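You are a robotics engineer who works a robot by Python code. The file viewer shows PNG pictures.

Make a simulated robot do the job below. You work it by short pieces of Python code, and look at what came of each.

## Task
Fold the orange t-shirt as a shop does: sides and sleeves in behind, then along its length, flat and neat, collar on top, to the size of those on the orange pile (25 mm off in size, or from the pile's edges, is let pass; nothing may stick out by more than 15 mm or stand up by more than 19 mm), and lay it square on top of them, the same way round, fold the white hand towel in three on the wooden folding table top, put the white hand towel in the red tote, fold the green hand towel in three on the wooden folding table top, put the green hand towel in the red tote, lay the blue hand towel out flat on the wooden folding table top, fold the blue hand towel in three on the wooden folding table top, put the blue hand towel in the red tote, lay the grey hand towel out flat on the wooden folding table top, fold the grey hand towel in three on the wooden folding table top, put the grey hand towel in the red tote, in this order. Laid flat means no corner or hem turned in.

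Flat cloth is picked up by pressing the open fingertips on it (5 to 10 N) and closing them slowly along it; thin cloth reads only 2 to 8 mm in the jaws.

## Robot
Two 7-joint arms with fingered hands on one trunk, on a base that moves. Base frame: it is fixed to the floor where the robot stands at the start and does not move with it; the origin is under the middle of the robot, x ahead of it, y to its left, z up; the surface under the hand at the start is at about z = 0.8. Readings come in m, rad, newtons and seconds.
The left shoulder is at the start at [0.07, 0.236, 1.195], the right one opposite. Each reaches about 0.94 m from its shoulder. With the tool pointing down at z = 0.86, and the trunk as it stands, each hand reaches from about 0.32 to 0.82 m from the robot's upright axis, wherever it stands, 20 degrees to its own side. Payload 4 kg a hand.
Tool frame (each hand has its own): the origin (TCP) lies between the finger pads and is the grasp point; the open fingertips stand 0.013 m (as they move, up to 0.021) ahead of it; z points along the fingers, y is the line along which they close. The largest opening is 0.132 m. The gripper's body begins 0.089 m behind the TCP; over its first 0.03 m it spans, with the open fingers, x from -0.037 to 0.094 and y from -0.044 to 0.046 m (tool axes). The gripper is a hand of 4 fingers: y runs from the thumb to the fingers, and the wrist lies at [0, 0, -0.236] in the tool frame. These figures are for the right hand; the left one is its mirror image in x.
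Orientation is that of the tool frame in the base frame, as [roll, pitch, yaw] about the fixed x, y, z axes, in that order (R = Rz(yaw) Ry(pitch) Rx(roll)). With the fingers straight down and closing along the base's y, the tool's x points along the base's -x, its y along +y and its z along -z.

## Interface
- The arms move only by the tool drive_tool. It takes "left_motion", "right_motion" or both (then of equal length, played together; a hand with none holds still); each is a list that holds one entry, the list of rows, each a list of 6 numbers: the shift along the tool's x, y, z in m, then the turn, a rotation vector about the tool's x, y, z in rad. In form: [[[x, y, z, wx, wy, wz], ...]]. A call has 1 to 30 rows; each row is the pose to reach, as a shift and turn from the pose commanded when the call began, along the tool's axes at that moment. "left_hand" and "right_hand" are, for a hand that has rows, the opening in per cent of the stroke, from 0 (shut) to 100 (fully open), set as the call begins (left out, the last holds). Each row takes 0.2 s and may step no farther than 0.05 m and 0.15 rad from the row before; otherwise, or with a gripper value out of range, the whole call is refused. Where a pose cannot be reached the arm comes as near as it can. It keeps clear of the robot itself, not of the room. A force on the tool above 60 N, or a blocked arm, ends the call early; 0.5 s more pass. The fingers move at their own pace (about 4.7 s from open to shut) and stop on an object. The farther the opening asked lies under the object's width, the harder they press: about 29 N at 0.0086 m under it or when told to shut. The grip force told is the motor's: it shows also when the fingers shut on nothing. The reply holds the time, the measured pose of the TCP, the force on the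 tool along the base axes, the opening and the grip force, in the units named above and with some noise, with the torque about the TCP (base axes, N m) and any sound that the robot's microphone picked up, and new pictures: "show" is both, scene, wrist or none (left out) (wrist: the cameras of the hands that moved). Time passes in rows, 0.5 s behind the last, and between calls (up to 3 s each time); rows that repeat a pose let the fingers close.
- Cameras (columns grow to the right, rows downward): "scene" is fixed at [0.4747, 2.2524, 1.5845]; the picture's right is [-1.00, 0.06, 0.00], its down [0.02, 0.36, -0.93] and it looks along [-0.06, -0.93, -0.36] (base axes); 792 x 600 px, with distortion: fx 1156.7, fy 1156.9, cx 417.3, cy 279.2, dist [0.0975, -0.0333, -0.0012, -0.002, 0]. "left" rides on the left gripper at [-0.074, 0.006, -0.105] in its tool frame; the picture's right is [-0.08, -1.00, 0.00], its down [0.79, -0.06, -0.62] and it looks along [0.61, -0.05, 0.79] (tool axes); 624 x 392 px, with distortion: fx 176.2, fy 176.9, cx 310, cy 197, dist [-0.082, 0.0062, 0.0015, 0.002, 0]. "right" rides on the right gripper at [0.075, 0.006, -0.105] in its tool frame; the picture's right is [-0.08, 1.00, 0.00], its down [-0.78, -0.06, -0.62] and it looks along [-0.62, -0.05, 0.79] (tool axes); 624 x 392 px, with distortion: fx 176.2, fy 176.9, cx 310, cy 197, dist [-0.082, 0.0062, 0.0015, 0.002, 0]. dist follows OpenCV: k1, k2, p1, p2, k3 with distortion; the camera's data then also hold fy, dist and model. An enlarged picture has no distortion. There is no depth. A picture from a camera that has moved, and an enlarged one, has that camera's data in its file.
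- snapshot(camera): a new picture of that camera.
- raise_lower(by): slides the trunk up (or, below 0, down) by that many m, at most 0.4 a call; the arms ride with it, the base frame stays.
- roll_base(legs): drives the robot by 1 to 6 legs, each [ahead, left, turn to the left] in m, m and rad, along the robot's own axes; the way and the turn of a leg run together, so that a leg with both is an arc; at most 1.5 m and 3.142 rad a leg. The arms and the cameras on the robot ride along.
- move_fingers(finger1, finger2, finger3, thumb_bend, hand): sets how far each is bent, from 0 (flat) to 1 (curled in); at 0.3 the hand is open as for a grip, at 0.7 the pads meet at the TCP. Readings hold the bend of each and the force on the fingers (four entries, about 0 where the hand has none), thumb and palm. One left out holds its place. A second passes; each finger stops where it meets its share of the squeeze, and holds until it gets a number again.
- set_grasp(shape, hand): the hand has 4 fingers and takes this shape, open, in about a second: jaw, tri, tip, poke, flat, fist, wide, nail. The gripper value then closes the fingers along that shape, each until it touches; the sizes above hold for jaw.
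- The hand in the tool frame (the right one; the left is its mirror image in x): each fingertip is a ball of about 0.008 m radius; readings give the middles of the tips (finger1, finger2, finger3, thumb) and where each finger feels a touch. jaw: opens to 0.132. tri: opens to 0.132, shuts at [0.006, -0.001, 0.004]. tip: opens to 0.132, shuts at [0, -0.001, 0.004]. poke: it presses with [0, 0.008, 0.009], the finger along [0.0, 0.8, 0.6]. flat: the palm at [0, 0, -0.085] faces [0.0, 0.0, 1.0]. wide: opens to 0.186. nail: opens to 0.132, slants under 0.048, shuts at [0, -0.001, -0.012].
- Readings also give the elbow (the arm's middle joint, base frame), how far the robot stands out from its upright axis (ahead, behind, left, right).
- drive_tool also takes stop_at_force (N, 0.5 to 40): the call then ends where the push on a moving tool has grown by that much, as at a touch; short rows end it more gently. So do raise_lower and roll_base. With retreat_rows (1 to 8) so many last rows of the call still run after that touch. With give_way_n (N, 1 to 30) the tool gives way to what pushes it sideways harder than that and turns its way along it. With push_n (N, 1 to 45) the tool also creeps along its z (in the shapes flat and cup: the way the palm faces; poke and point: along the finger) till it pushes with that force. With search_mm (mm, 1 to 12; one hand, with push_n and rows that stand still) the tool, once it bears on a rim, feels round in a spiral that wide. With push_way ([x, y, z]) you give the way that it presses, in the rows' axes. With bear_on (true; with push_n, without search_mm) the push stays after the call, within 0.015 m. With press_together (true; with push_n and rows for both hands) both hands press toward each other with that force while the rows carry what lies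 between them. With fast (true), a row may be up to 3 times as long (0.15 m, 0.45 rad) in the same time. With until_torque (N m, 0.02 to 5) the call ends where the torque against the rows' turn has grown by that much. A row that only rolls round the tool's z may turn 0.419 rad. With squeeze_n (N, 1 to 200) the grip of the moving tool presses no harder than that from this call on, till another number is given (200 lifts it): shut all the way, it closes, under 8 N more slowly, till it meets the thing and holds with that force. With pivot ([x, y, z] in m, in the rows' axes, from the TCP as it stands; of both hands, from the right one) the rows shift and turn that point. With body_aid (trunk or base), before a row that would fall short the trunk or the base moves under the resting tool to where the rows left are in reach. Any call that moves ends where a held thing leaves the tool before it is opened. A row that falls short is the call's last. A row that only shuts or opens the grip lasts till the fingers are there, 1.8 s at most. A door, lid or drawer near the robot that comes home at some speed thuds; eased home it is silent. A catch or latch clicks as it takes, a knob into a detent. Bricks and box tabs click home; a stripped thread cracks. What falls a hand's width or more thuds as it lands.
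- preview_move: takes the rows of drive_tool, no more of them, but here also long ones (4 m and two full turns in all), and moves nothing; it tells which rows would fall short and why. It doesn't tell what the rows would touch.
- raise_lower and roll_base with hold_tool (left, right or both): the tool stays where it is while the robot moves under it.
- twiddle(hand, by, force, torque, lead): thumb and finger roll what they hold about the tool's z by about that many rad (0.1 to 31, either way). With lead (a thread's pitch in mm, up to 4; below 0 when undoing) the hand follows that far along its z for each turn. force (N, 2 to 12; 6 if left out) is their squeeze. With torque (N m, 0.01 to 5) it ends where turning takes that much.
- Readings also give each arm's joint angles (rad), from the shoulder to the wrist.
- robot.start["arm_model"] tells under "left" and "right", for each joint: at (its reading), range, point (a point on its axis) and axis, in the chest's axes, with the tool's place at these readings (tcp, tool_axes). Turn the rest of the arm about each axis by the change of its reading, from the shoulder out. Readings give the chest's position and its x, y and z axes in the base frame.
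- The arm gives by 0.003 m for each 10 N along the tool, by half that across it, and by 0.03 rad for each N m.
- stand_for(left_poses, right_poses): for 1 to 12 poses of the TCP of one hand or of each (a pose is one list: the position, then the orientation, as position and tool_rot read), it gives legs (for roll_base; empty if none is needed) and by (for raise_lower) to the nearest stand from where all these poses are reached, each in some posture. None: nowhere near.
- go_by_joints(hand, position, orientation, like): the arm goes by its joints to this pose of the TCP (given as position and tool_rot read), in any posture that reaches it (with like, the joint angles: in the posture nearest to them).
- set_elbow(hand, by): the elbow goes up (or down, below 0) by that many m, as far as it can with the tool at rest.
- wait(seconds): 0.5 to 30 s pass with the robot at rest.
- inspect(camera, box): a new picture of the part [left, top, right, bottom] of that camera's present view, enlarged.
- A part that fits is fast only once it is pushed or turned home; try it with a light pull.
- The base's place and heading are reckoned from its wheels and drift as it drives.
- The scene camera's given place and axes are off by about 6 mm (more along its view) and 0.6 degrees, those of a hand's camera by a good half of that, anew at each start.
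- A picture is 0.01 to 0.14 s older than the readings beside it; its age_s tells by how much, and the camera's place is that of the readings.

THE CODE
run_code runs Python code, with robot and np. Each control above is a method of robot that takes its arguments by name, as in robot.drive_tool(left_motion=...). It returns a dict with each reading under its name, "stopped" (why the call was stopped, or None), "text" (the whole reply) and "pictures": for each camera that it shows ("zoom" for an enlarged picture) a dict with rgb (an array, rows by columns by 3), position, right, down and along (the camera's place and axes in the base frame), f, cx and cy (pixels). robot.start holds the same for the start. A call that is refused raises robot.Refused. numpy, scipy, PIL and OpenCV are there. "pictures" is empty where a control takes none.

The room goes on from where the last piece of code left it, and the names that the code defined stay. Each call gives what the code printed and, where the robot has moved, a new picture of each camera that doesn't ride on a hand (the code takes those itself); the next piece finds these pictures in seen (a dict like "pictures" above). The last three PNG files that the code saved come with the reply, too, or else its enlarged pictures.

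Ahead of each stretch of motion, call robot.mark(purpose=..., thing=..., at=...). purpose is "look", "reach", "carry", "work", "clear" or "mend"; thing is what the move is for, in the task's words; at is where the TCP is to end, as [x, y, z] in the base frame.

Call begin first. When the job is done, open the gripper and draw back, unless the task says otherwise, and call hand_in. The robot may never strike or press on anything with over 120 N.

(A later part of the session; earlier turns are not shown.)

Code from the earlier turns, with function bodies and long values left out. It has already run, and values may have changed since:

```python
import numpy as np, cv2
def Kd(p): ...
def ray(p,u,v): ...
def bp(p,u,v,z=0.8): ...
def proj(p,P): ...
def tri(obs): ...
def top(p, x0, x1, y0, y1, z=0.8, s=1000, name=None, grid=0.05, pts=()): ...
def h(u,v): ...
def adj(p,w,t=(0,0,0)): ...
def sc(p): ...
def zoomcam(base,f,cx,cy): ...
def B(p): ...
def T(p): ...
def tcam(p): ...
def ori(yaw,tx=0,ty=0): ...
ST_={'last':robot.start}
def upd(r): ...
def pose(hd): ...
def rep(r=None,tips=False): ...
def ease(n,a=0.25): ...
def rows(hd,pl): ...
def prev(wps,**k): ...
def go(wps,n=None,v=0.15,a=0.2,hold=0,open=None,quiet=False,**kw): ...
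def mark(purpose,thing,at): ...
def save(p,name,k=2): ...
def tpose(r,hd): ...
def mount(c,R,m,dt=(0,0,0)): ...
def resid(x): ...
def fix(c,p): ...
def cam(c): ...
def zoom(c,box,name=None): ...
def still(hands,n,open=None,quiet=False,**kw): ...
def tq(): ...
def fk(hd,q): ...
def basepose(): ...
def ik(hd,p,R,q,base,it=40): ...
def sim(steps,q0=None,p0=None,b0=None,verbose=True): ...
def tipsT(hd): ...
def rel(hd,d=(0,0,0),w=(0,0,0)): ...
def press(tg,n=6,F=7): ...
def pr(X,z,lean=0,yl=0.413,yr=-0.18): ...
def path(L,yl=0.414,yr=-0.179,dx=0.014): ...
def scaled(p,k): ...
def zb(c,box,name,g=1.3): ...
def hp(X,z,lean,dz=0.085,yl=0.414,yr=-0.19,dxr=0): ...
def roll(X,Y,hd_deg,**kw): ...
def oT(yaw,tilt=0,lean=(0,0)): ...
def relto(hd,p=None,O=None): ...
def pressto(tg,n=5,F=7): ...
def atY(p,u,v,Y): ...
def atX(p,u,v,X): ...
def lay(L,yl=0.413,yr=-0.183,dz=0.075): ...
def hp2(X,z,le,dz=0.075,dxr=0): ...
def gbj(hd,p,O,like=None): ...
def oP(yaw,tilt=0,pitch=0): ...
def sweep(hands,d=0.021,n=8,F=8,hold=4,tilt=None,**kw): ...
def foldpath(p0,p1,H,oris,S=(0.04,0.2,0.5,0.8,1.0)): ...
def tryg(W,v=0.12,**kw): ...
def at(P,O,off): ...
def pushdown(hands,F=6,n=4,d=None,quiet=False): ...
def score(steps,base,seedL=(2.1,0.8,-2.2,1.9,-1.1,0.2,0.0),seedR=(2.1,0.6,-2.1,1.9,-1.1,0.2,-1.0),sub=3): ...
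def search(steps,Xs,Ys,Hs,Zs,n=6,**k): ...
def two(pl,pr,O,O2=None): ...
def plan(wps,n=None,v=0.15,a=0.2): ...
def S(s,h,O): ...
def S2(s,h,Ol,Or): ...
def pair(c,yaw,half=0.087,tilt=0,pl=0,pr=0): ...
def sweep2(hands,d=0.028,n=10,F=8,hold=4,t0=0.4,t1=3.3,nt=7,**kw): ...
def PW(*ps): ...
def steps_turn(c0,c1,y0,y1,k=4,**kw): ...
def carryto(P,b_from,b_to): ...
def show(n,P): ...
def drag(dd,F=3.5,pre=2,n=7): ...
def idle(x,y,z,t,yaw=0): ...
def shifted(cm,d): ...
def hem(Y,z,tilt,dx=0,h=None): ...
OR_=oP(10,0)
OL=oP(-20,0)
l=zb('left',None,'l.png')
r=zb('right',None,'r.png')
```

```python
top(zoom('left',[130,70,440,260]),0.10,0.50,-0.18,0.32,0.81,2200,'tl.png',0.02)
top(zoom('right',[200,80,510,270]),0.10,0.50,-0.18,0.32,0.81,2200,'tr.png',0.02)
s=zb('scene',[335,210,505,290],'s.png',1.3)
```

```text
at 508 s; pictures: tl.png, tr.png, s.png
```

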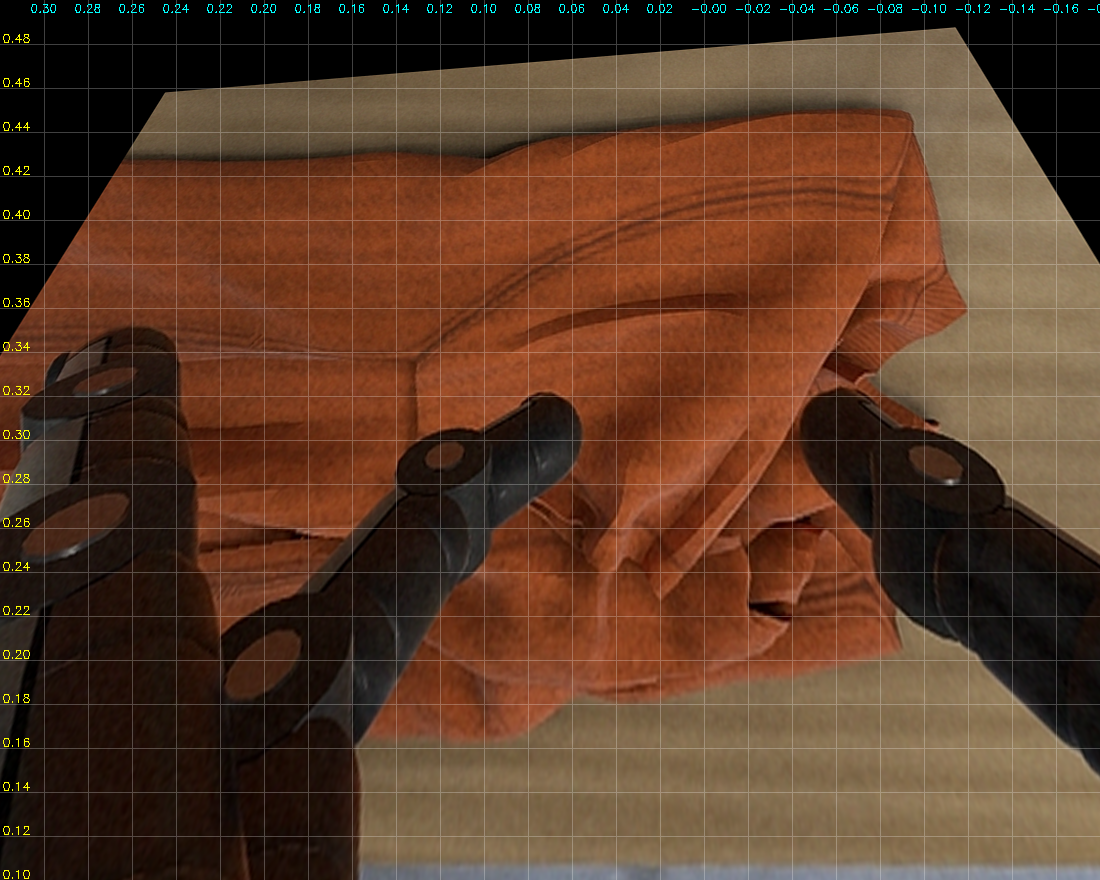

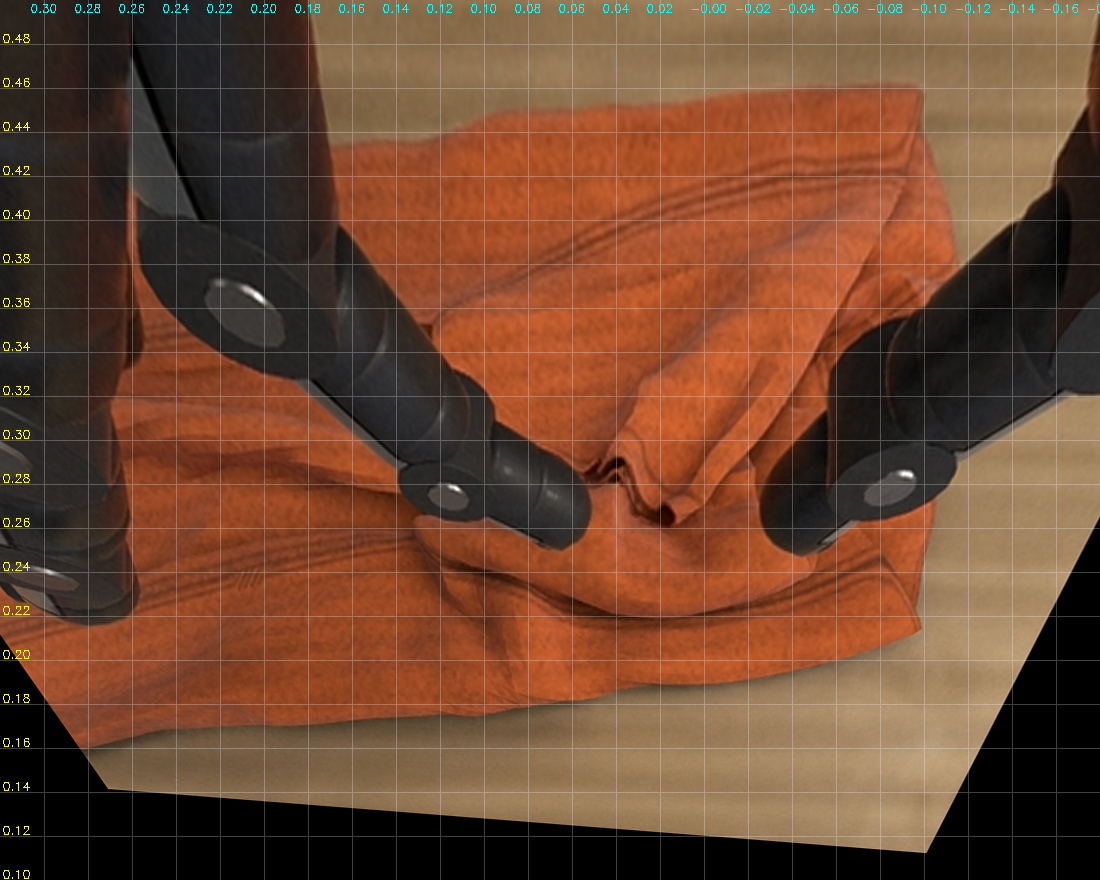

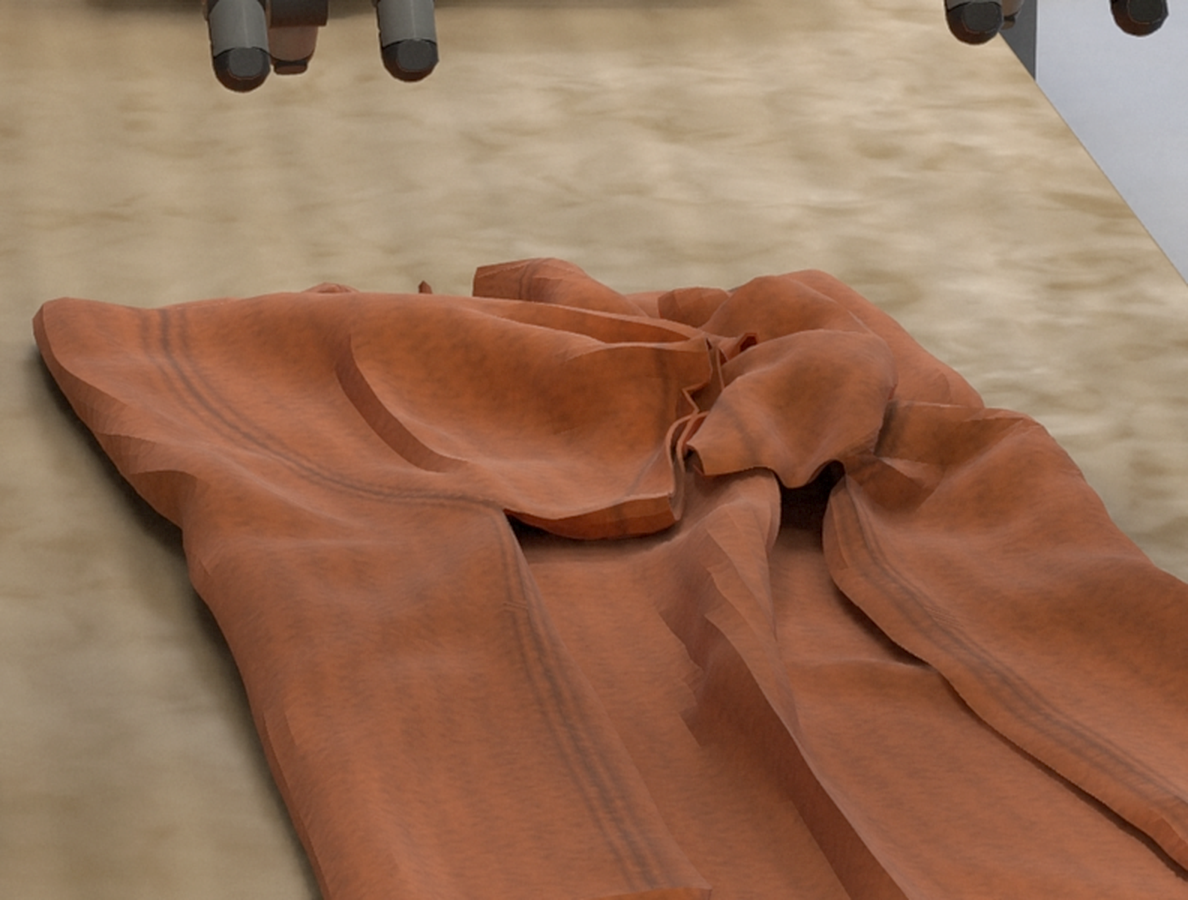

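```python
OL=oP(0,0);OR_=oP(12,0)
mark('mend','orange t-shirt',(0.325,-0.05,0.82))
tryg(PW(two((0.43,-0.04,0.87),(0.218,-0.05,0.87),OL,OR_),two((0.431,-0.045,0.825),(0.22,-0.055,0.823),OL,OR_)),v=0.14,quiet=True)
mark('mend','orange t-shirt',(0.31,-0.11,0.82))
drag({'left':[0.02,-0.06,0],'right':[-0.054,-0.06,0]},5,4,12)
l=zb('left',None,'l.png');r=zb('right',None,'r.png');s=zb('scene',[320,180,590,370],'s.png',1.2)
```

```text
t 513.9 stopped None base [-0.1057, 0.3564, -0.676] chest z 1.2529
  left [ 0.4441 -0.0867  0.8189] z [-0.01  0.   -1.  ] y [-0.  1.  0.] F [-0.1  1.4  4.2] w 0.0436 g 0.1 ff [0.1, 0.0, 0.1, 0.1, 0.0, 0.0] q [ 1.48 -0.28 -2.53  0.38 -1.    0.79 -1.42] elb [0.3  0.18 1.2 ]
  right [ 0.1816 -0.1002  0.8158] z [ 0.01  0.   -1.  ] y [-0.21  0.98 -0.  ] F [1.5 2.  5.6] w 0.0343 g 0.1 ff [0.0, 0.1, 0.1, 0.0, 0.1, 0.0] q [ 1.71  0.48 -2.17  1.76 -1.01  0.02  0.26] elb [-0.05 -0.17  1.28]
at 514 s; pictures: scene, l.png, r.png, s.png
```

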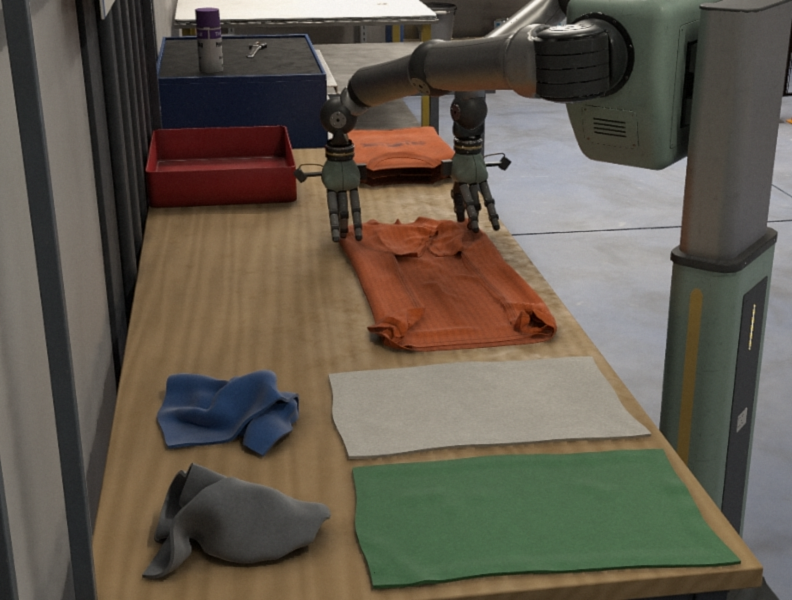

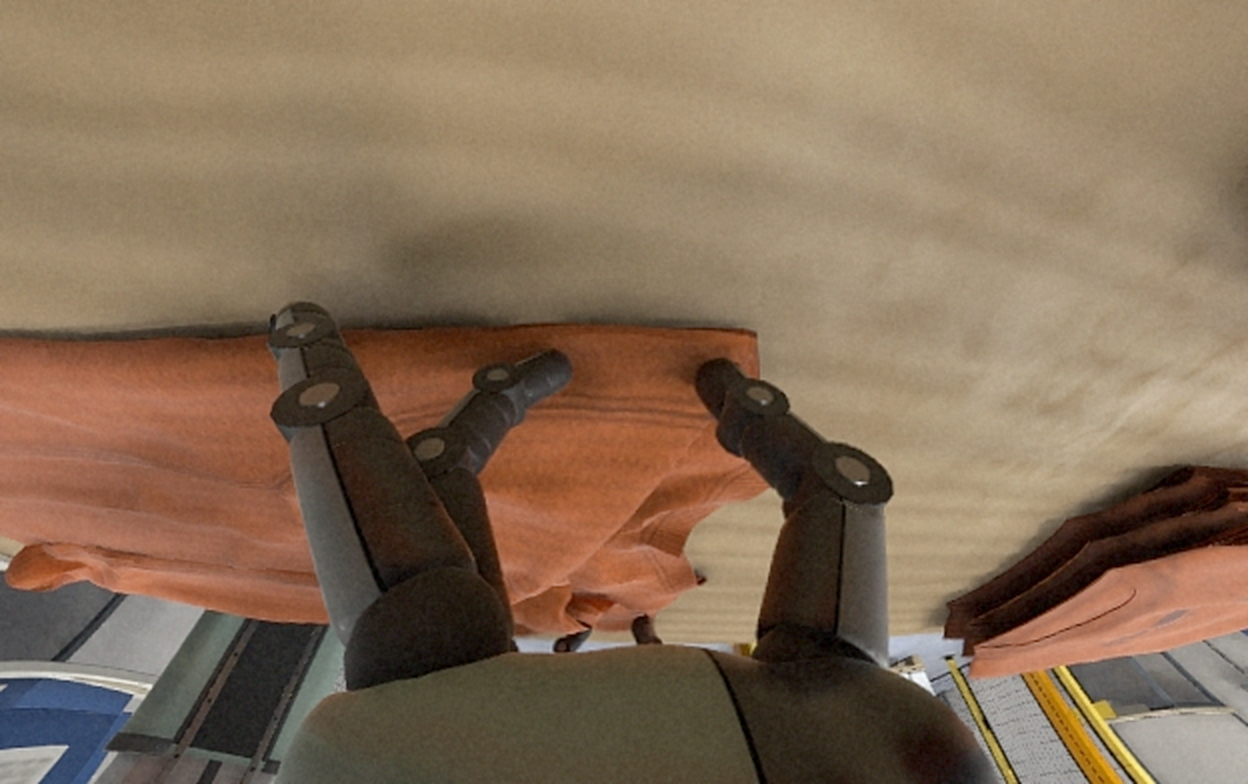

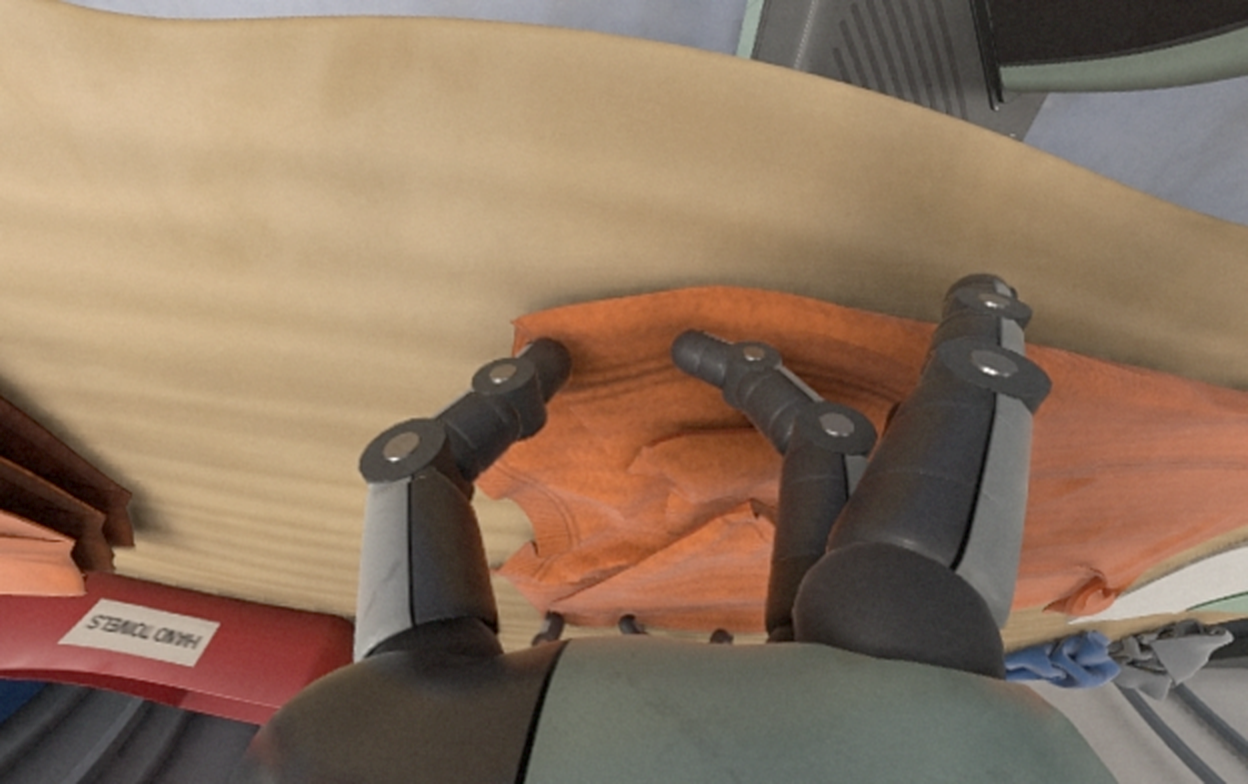

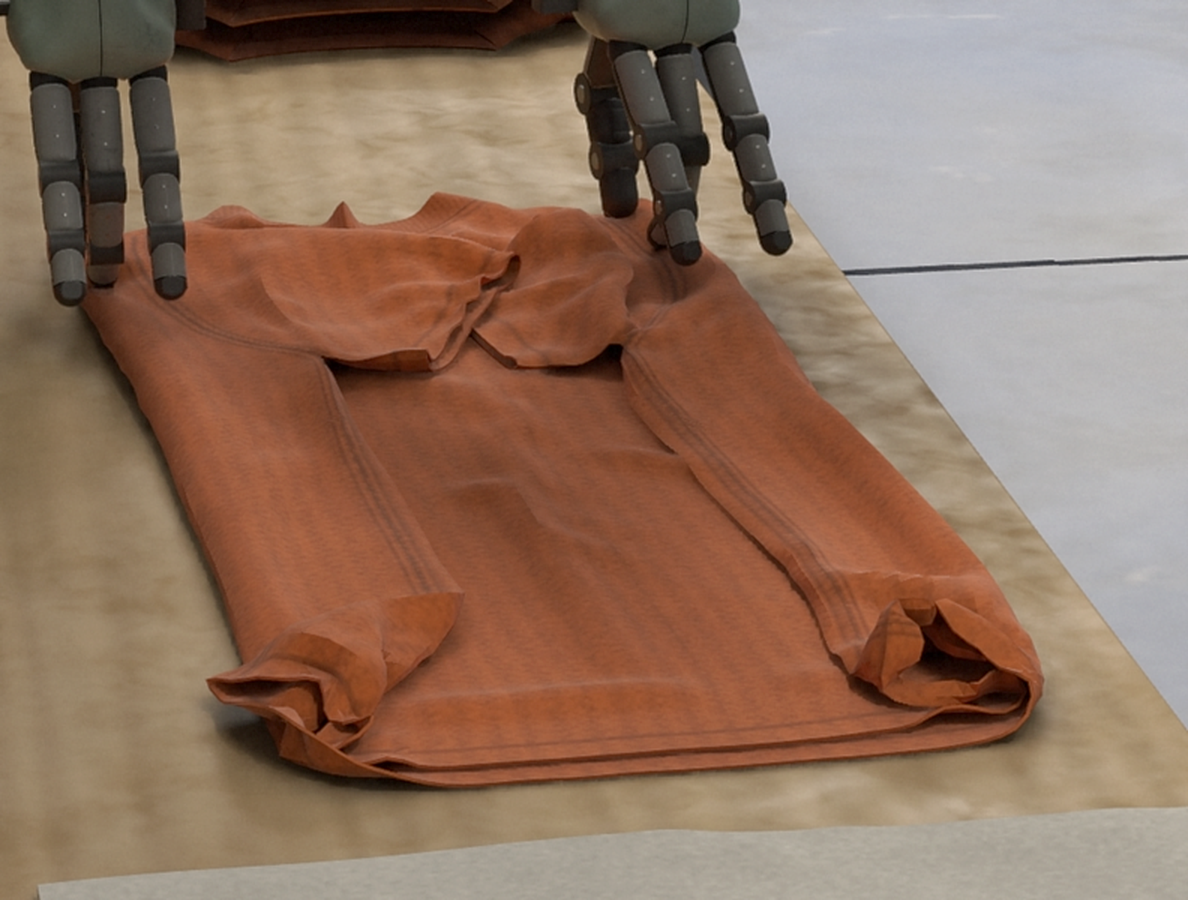

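```python
drag({'left':[0.0,0.0,0],'right':[-0.025,0.0,0]},5,0,6)
s=zb('scene',[325,200,505,280],'s.png',1.3);l=zb('left',[200,150,420,340],'l.png');r=zb('right',[200,130,420,330],'r.png')
```

```text
t 515.7 stopped None base [-0.1057, 0.3564, -0.676] chest z 1.2529
  left [ 0.4444 -0.0872  0.8184] z [-0. -0. -1.] y [-0.  1. -0.] F [-0.6  1.1  6.1] w 0.0436 g 0.1 ff [0.0, 0.0, 0.1, 0.0, 0.1, 0.1] q [ 1.48 -0.29 -2.54  0.37 -1.    0.8  -1.41] elb [0.3  0.18 1.2 ]
  right [ 0.1574 -0.1001  0.816 ] z [ 0.01  0.   -1.  ] y [-0.21  0.98 -0.  ] F [2.8 0.9 5.9] w 0.0323 g 0.1 ff [0.1, 0.0, 0.0, 0.1, 0.0, 0.0] q [ 1.72  0.55 -2.18  1.83 -1.01 -0.02  0.26] elb [-0.07 -0.18  1.28]
at 516 s; pictures: scene, s.png, l.png, r.png
```

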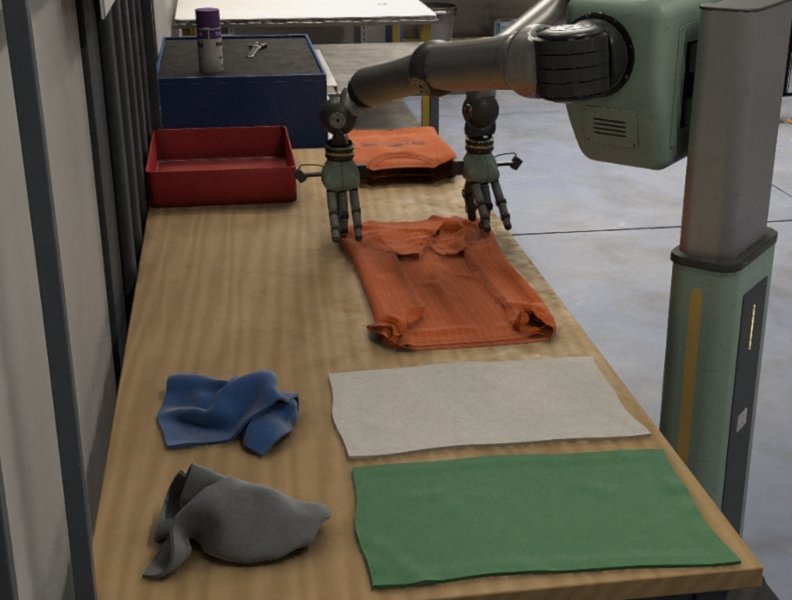

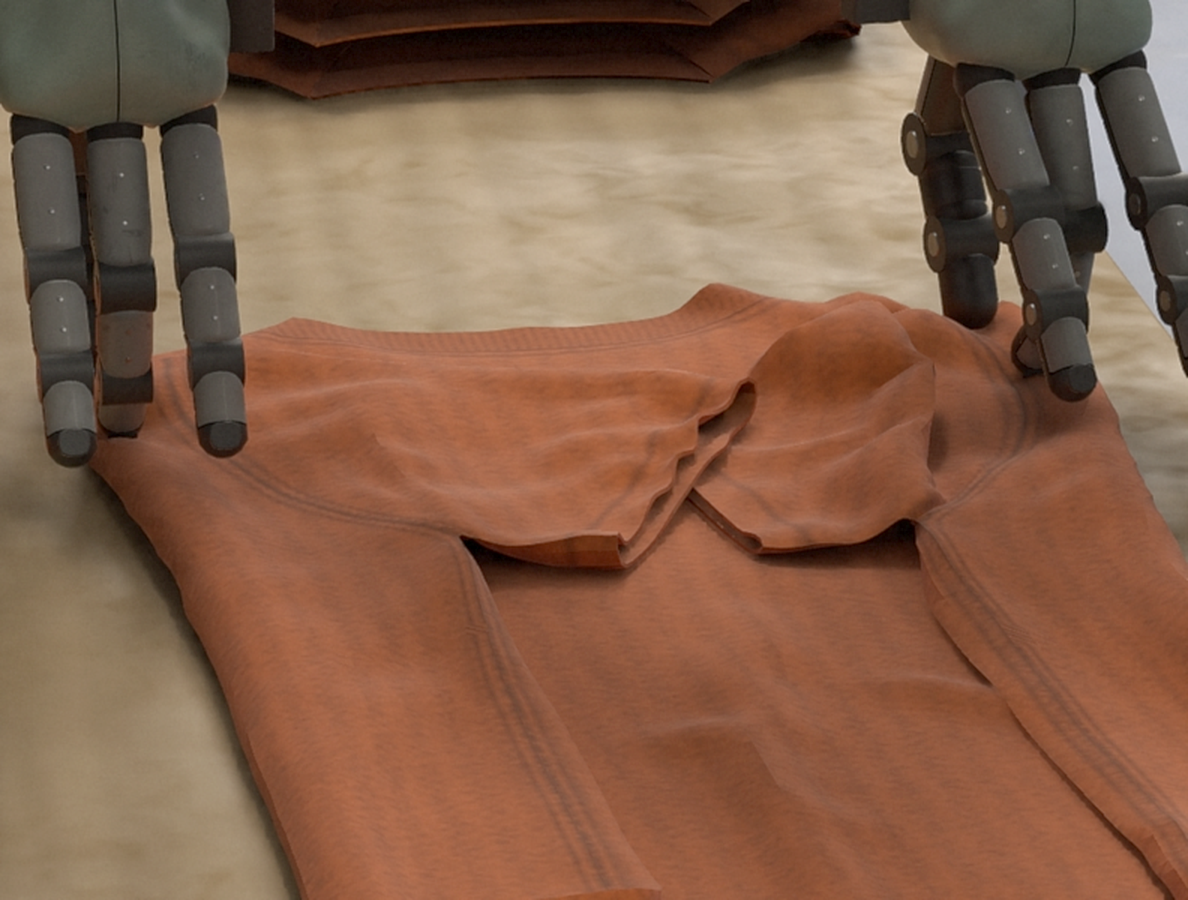

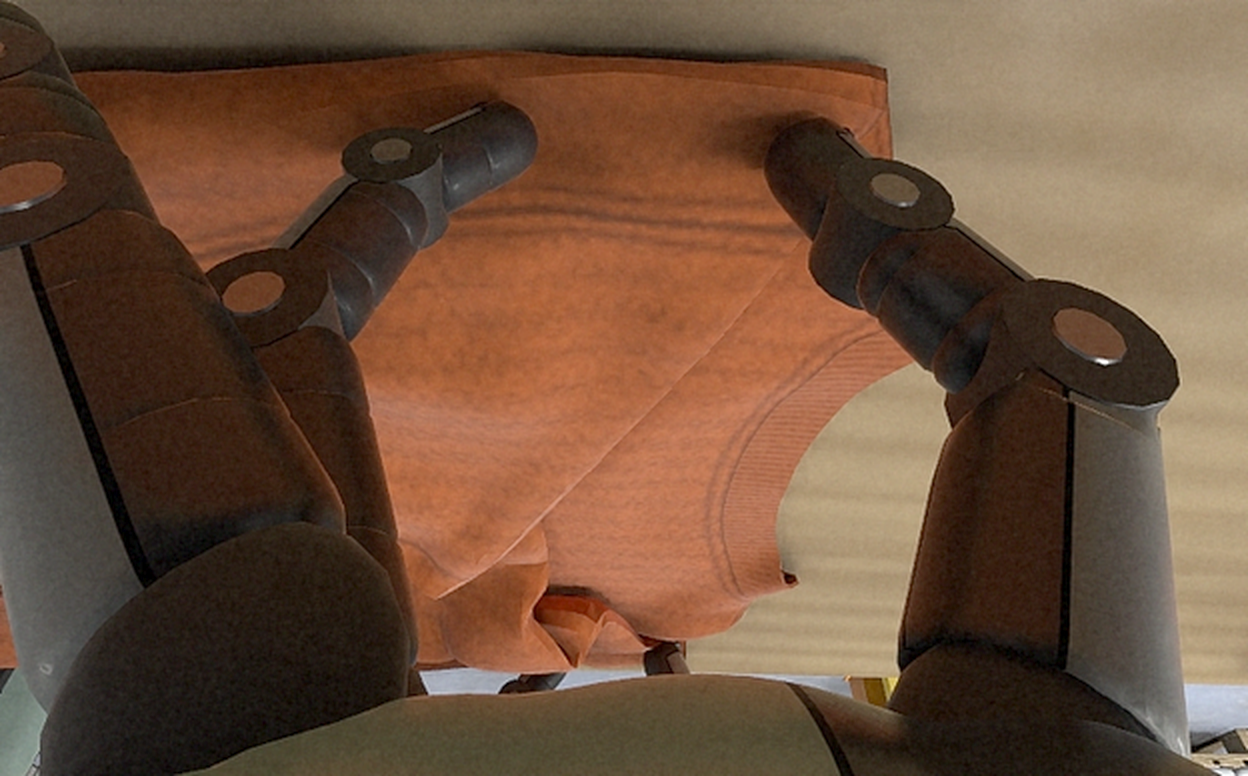

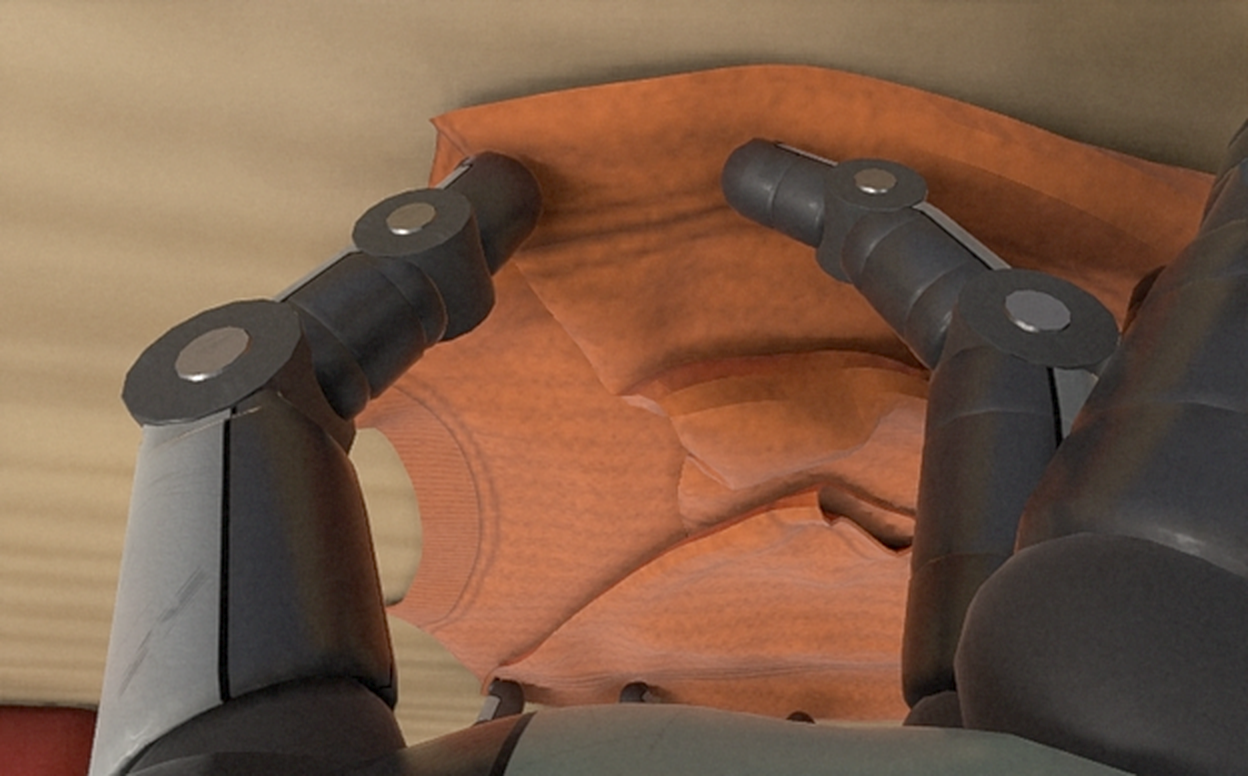

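```python
qL=ST_['last']['left_joint angles'];qR=ST_['last']['right_joint angles']
OL=oP(-20,0);OR_=oP(105,0)
steps=[two((0.42,-0.08,0.92),(0.16,-0.08,0.92),oP(0),oP(12)),two((0.30,-0.06,0.82),(0.13,-0.05,0.96),OL,oP(40)),two((0.53,-0.06,0.94),(0.24,0.0,0.92),OL,OR_),two((0.53,-0.06,0.94),(0.26,0.0,0.815),OL,OR_),two((0.53,-0.06,0.94),(0.40,0.02,0.825),OL,OR_),two((0.45,-0.05,0.95),(0.2,0.03,0.95),OL,oP(60)),two((0.265,-0.02,0.825),(0.12,0.0,0.96),oP(-30),oP(30))]
res=search(steps,[-0.2,-0.12,-0.05],[0.0,0.1,0.2,0.3],[-45,-30,-15],[1.25],n=6,seedL=qL,seedR=qR,sub=2)
```

```text
[0.    0.112 0.133] (-0.12, 0.2, -30, 1.25) {'left': [1.6, 0.1, -2.0, 1.7, -1.1, -0.0, -1.6], 'right': [1.9, 0.3, -1.8, 2.4, -1.3, 0.1, 1.0]}
[0.    0.095 0.146] (-0.05, 0.3, -45, 1.25) {'left': [1.6, 0.1, -2.0, 1.7, -1.1, 0.0, -1.3], 'right': [1.9, 0.4, -1.8, 2.4, -1.3, 0.1, 0.6]}
[0.    0.02  0.146] (-0.12, 0.0, -15, 1.25) {'left': [1.7, 0.3, -2.1, 2.1, -1.1, -0.1, -1.7], 'right': [1.8, -0.1, -1.6, 2.3, -1.4, 0.1, 1.6]}
[0.001 0.02  0.142] (-0.05, 0.2, -45, 1.25) {'left': [1.7, 0.3, -2.1, 2.1, -1.1, -0.1, -1.2], 'right': [1.8, 0.1, -1.7, 2.4, -1.4, 0.1, 1.0]}
[0.008 0.02  0.114] (-0.12, 0.1, -15, 1.25) {'left': [1.6, 0.1, -2.0, 1.8, -1.1, -0.0, -1.7], 'right': [1.8, 0.2, -1.7, 2.5, -1.3, 0.1, 1.5]}
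[0.012 0.02  0.145] (-0.12, 0.1, -30, 1.25) {'left': [1.7, 0.4, -2.1, 2.1, -1.1, -0.1, -1.5], 'right': [1.8, -0.0, -1.6, 2.3, -1.4, 0.1, 1.3]}
at 516 s; pictures: none, as the robot has not moved
```

```python
mark('mend','orange t-shirt',(0.305,-0.06,0.90))
tryg(PW(two((0.44,-0.08,0.86),(0.157,-0.095,0.86),oP(0),oP(12)),two((0.305,0.03,0.905),(0.135,0.02,0.95),OL,oP(35))),v=0.17,open={'left':26,'right':26},quiet=True)
b=basepose();roll(b[0]+0.005,b[1]-0.09,b[2])
l=zb('left',[195,100,415,235],'l.png',1.1);r=zb('right',[200,110,420,260],'r.png',1.1)
top(zoom('left',[150,0,480,240]),0.14,0.46,-0.20,0.18,0.812,2800,'tl.png',0.02)
```

```text
t 520.1 stopped None base [-0.0934, 0.2647, -0.676] chest z 1.2536
  left [ 0.309  -0.0597  0.903 ] z [ 0.01  0.   -1.  ] y [0.34 0.94 0.01] F [-0.2  0.2  0.6] w 0.0341 g 0.1 ff [0.1, 0.0, 0.0, 0.1, 0.1, 0.1] q [ 1.79  0.19 -1.98  1.68 -1.19  0.16 -1.24] elb [0.42 0.18 1.32]
  right [ 0.1381 -0.0717  0.9475] z [-0.   -0.01 -1.  ] y [-0.57  0.82 -0.  ] F [-0.1  0.4 -0.4] w 0.0343 g 0.1 ff [0.1, 0.1, 0.0, 0.1, 0.1, 0.0] q [ 1.97  0.46 -1.99  2.26 -1.18  0.13  0.37] elb [-0.05 -0.25  1.37]
base now [ -0.069   0.272 -43.982   1.254]
at 520 s; pictures: scene, l.png, r.png, tl.png
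```

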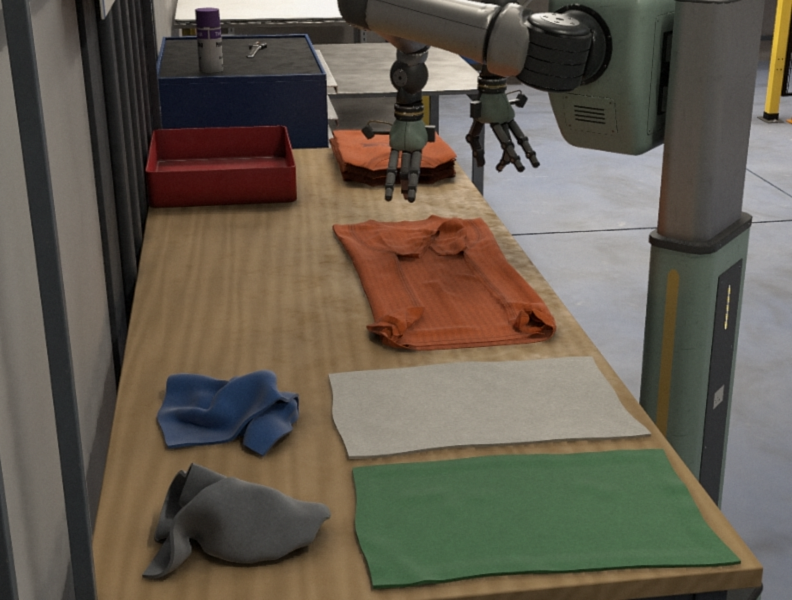

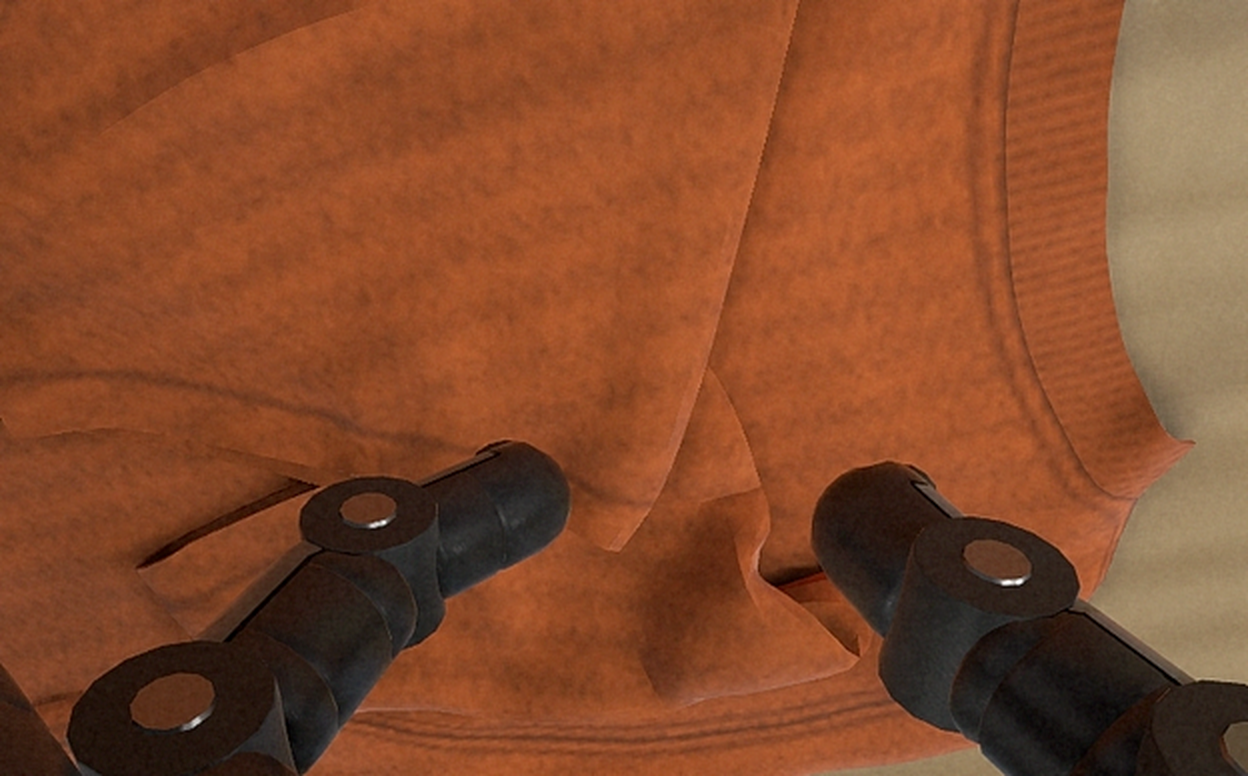

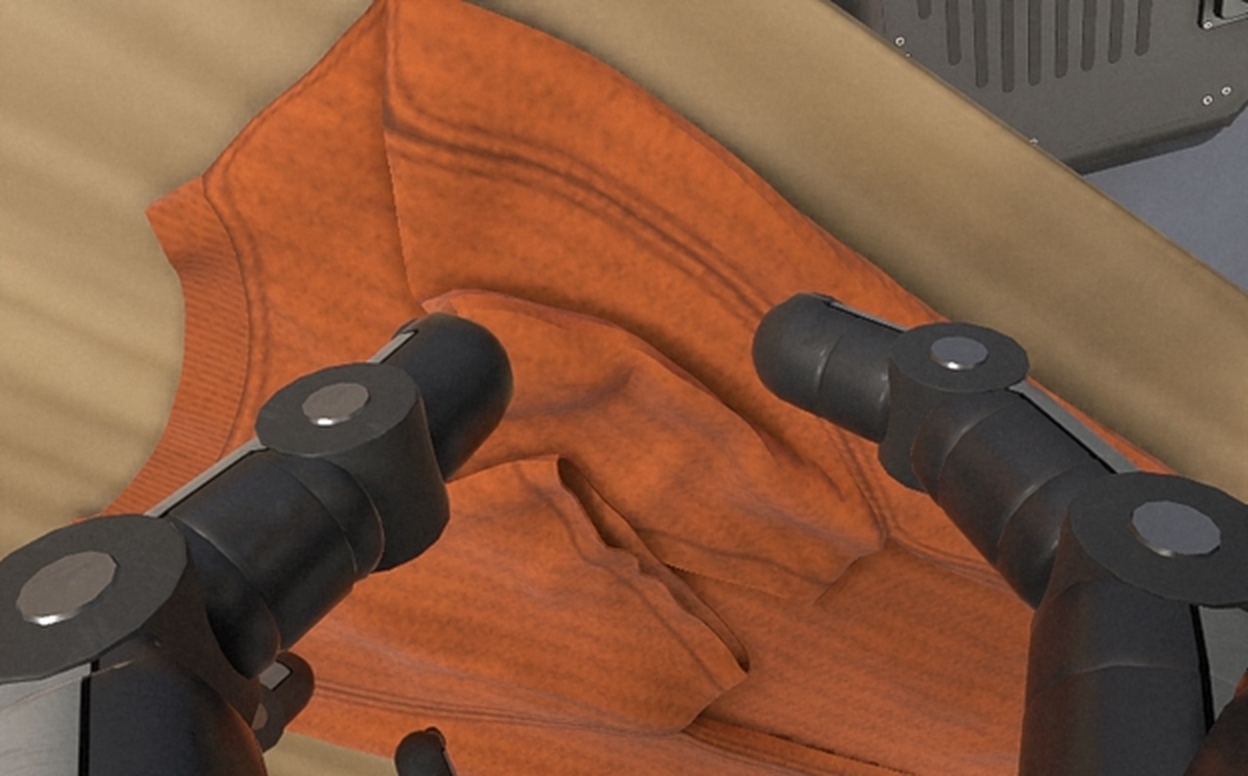

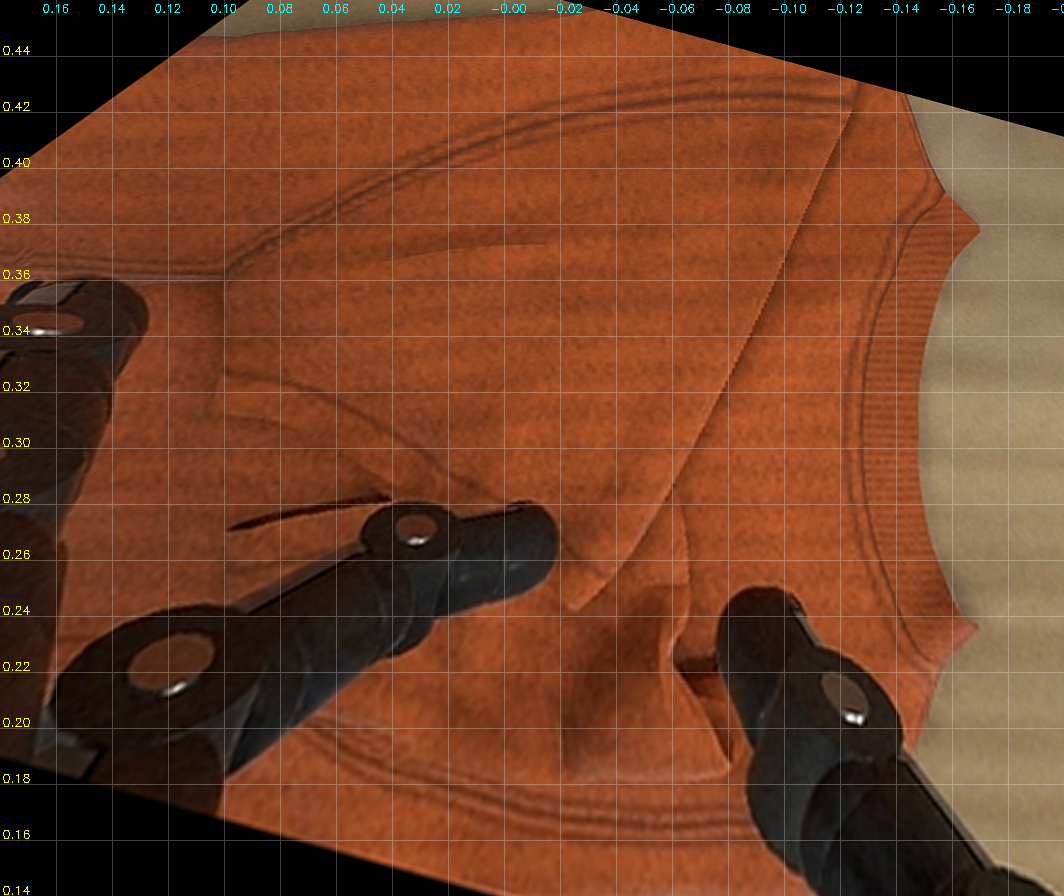

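```python
OL=oP(-25,0);n_=np.array([0.423,0.906,0]);e=np.array([0.306,-0.0705,0]);p=e+n_*0.008
mark('mend','orange t-shirt',(p[0],p[1],0.82))
tryg({'left':[(p+[0,0,0.86],OL),(p+[0,0,0.827],OL)]},v=0.12,quiet=True)
pressto({'left':(None,OL)},n=6,F=5)
print(tipsT('left').round(4))
l=zb('left',[235,130,385,240],'l.png',1.1);r=zb('right',[240,180,360,280],'r.png',1.1)
```

```text
t 523.2 stopped None base [-0.0934, 0.2649, -0.676] chest z 1.2537
  left [ 0.3096 -0.0639  0.8195] z [ 0. -0. -1.] y [ 0.42  0.91 -0.  ] F [ 0.9 -0.1  2.9] w 0.0343 g 0.0 ff [0.1, 0.1, 0.0, 0.1, 0.0, 0.0] q [ 1.64  0.14 -2.07  1.56 -1.08  0.07 -1.39] elb [0.41 0.17 1.26]
  right [ 0.1384 -0.0712  0.9476] z [-0.01 -0.01 -1.  ] y [-0.57  0.82 -0.  ] F [ 0.4  0.6 -0.2] w 0.0343 g 0.0 ff [0.0, 0.0, 0.0, 0.1, 0.0, 0.0] q [ 1.97  0.46 -1.99  2.26 -1.18  0.13  0.37] elb [-0.05 -0.25  1.37]
   left tool torque [-0.04  0.    0.  ] tool F [-0.9  0.3 -2.9]
   right tool torque [0.07 0.1  0.  ] tool F [-0.6  0.3  0.2]
[[ 0.374   0.0202  0.8325]
 [ 0.32   -0.0406  0.8149]
 [ 0.3309  0.0385  0.8313]
 [ 0.2985 -0.0872  0.8166]]
at 523 s; pictures: scene, l.png, r.png
```

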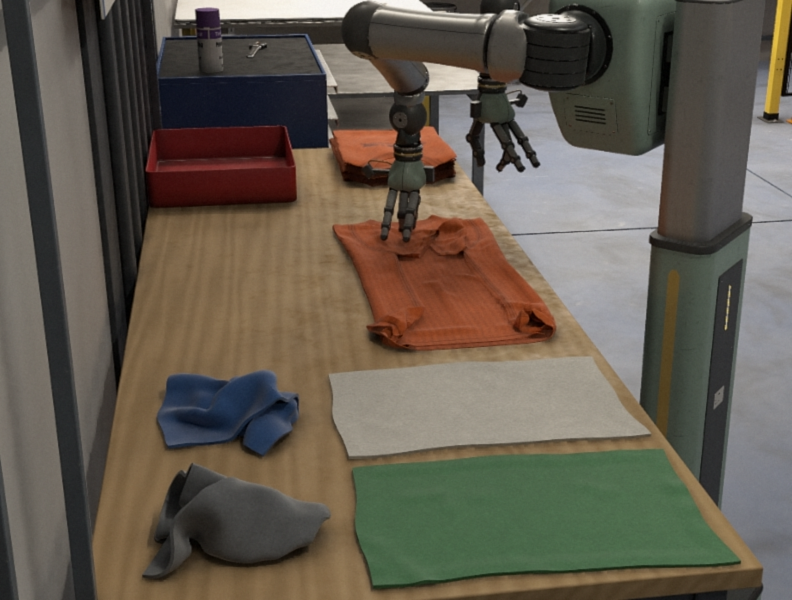

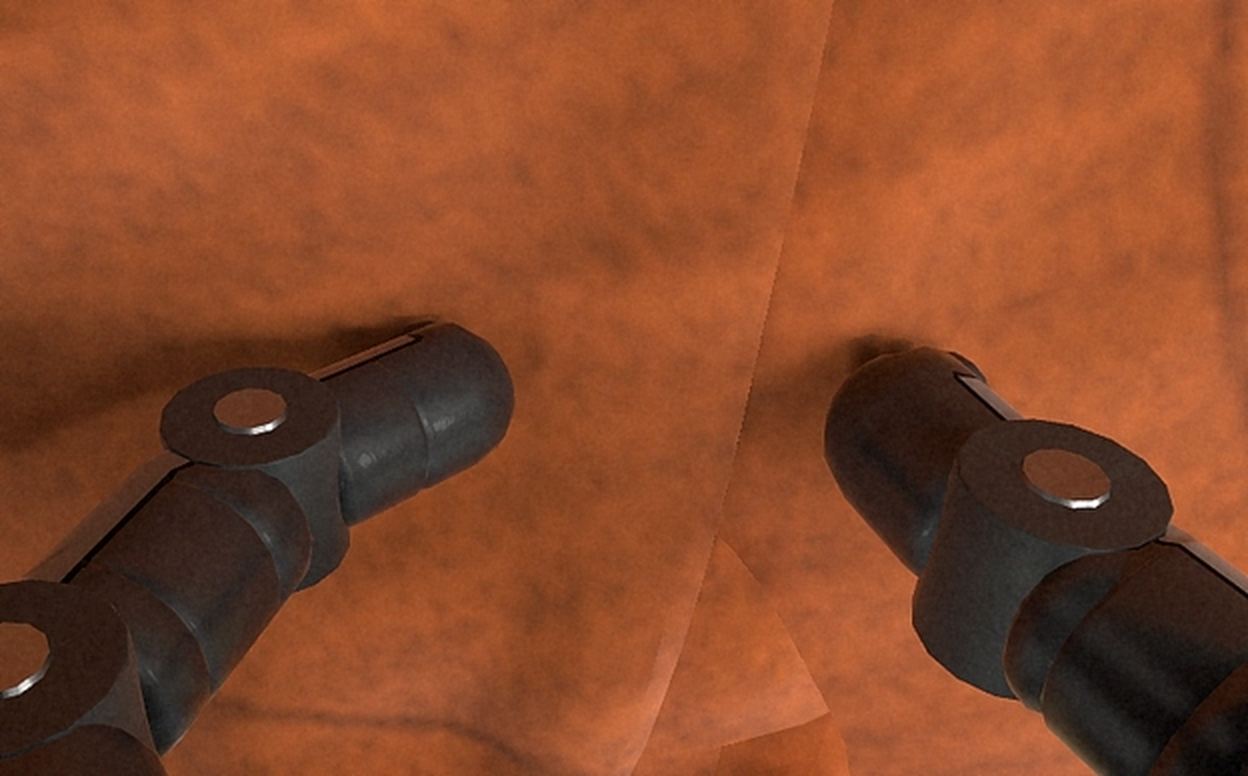

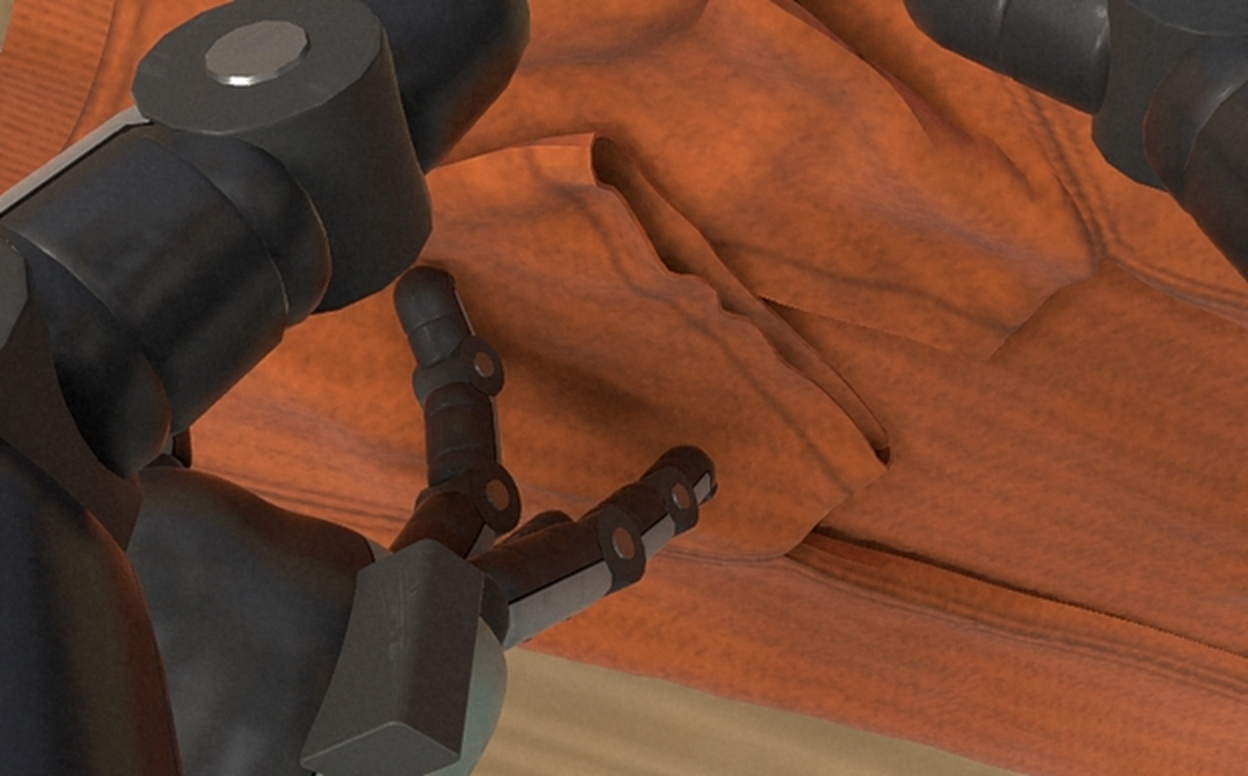

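```python
sweep2(['left'],d=-0.016,n=7,F=4,hold=3,t0=0,t1=-0.5)
l=zb('left',[235,130,385,240],'l.png',1.1);r=zb('right',[240,180,360,280],'r.png',1.1)
```

```text
t 525.8 stopped None base [-0.0935, 0.2649, -0.676] chest z 1.2536
  left [ 0.3163 -0.0491  0.8194] z [ 0.    0.01 -1.  ] y [0.42 0.91 0.01] F [-0.1  0.1  4.4] w 0.0 g 28.9 ff [0.1, 0.0, 0.0, 0.1, 0.0, 0.1] q [ 1.65  0.18 -2.07  1.6  -1.09  0.06 -1.39] elb [0.42 0.18 1.27]
    tips [[-0.0223, 0.095, -0.0051], [0.0002, 0.008, 0.0065], [0.0226, 0.0945, -0.0057], [-0.0001, -0.0076, 0.0043]] [0.09, 0.7, 0.1, 0.7]
  right [ 0.1383 -0.0711  0.9475] z [-0.01 -0.01 -1.  ] y [-0.57  0.82 -0.  ] F [ 0.4  0.7 -0.2] w 0.0343 g 0.0 ff [0.0, 0.1, 0.0, 0.0, 0.0, 0.0] q [ 1.97  0.46 -1.99  2.26 -1.18  0.13  0.37] elb [-0.05 -0.25  1.37]
    tips [[0.0227, 0.1027, -0.0124], [0.0004, 0.0251, 0.0045], [-0.0226, 0.1035, -0.0117], [0.0003, -0.0265, 0.0035]] [0.01, 0.6, 0.0, 0.6]
at 526 s; pictures: scene, l.png, r.png
```

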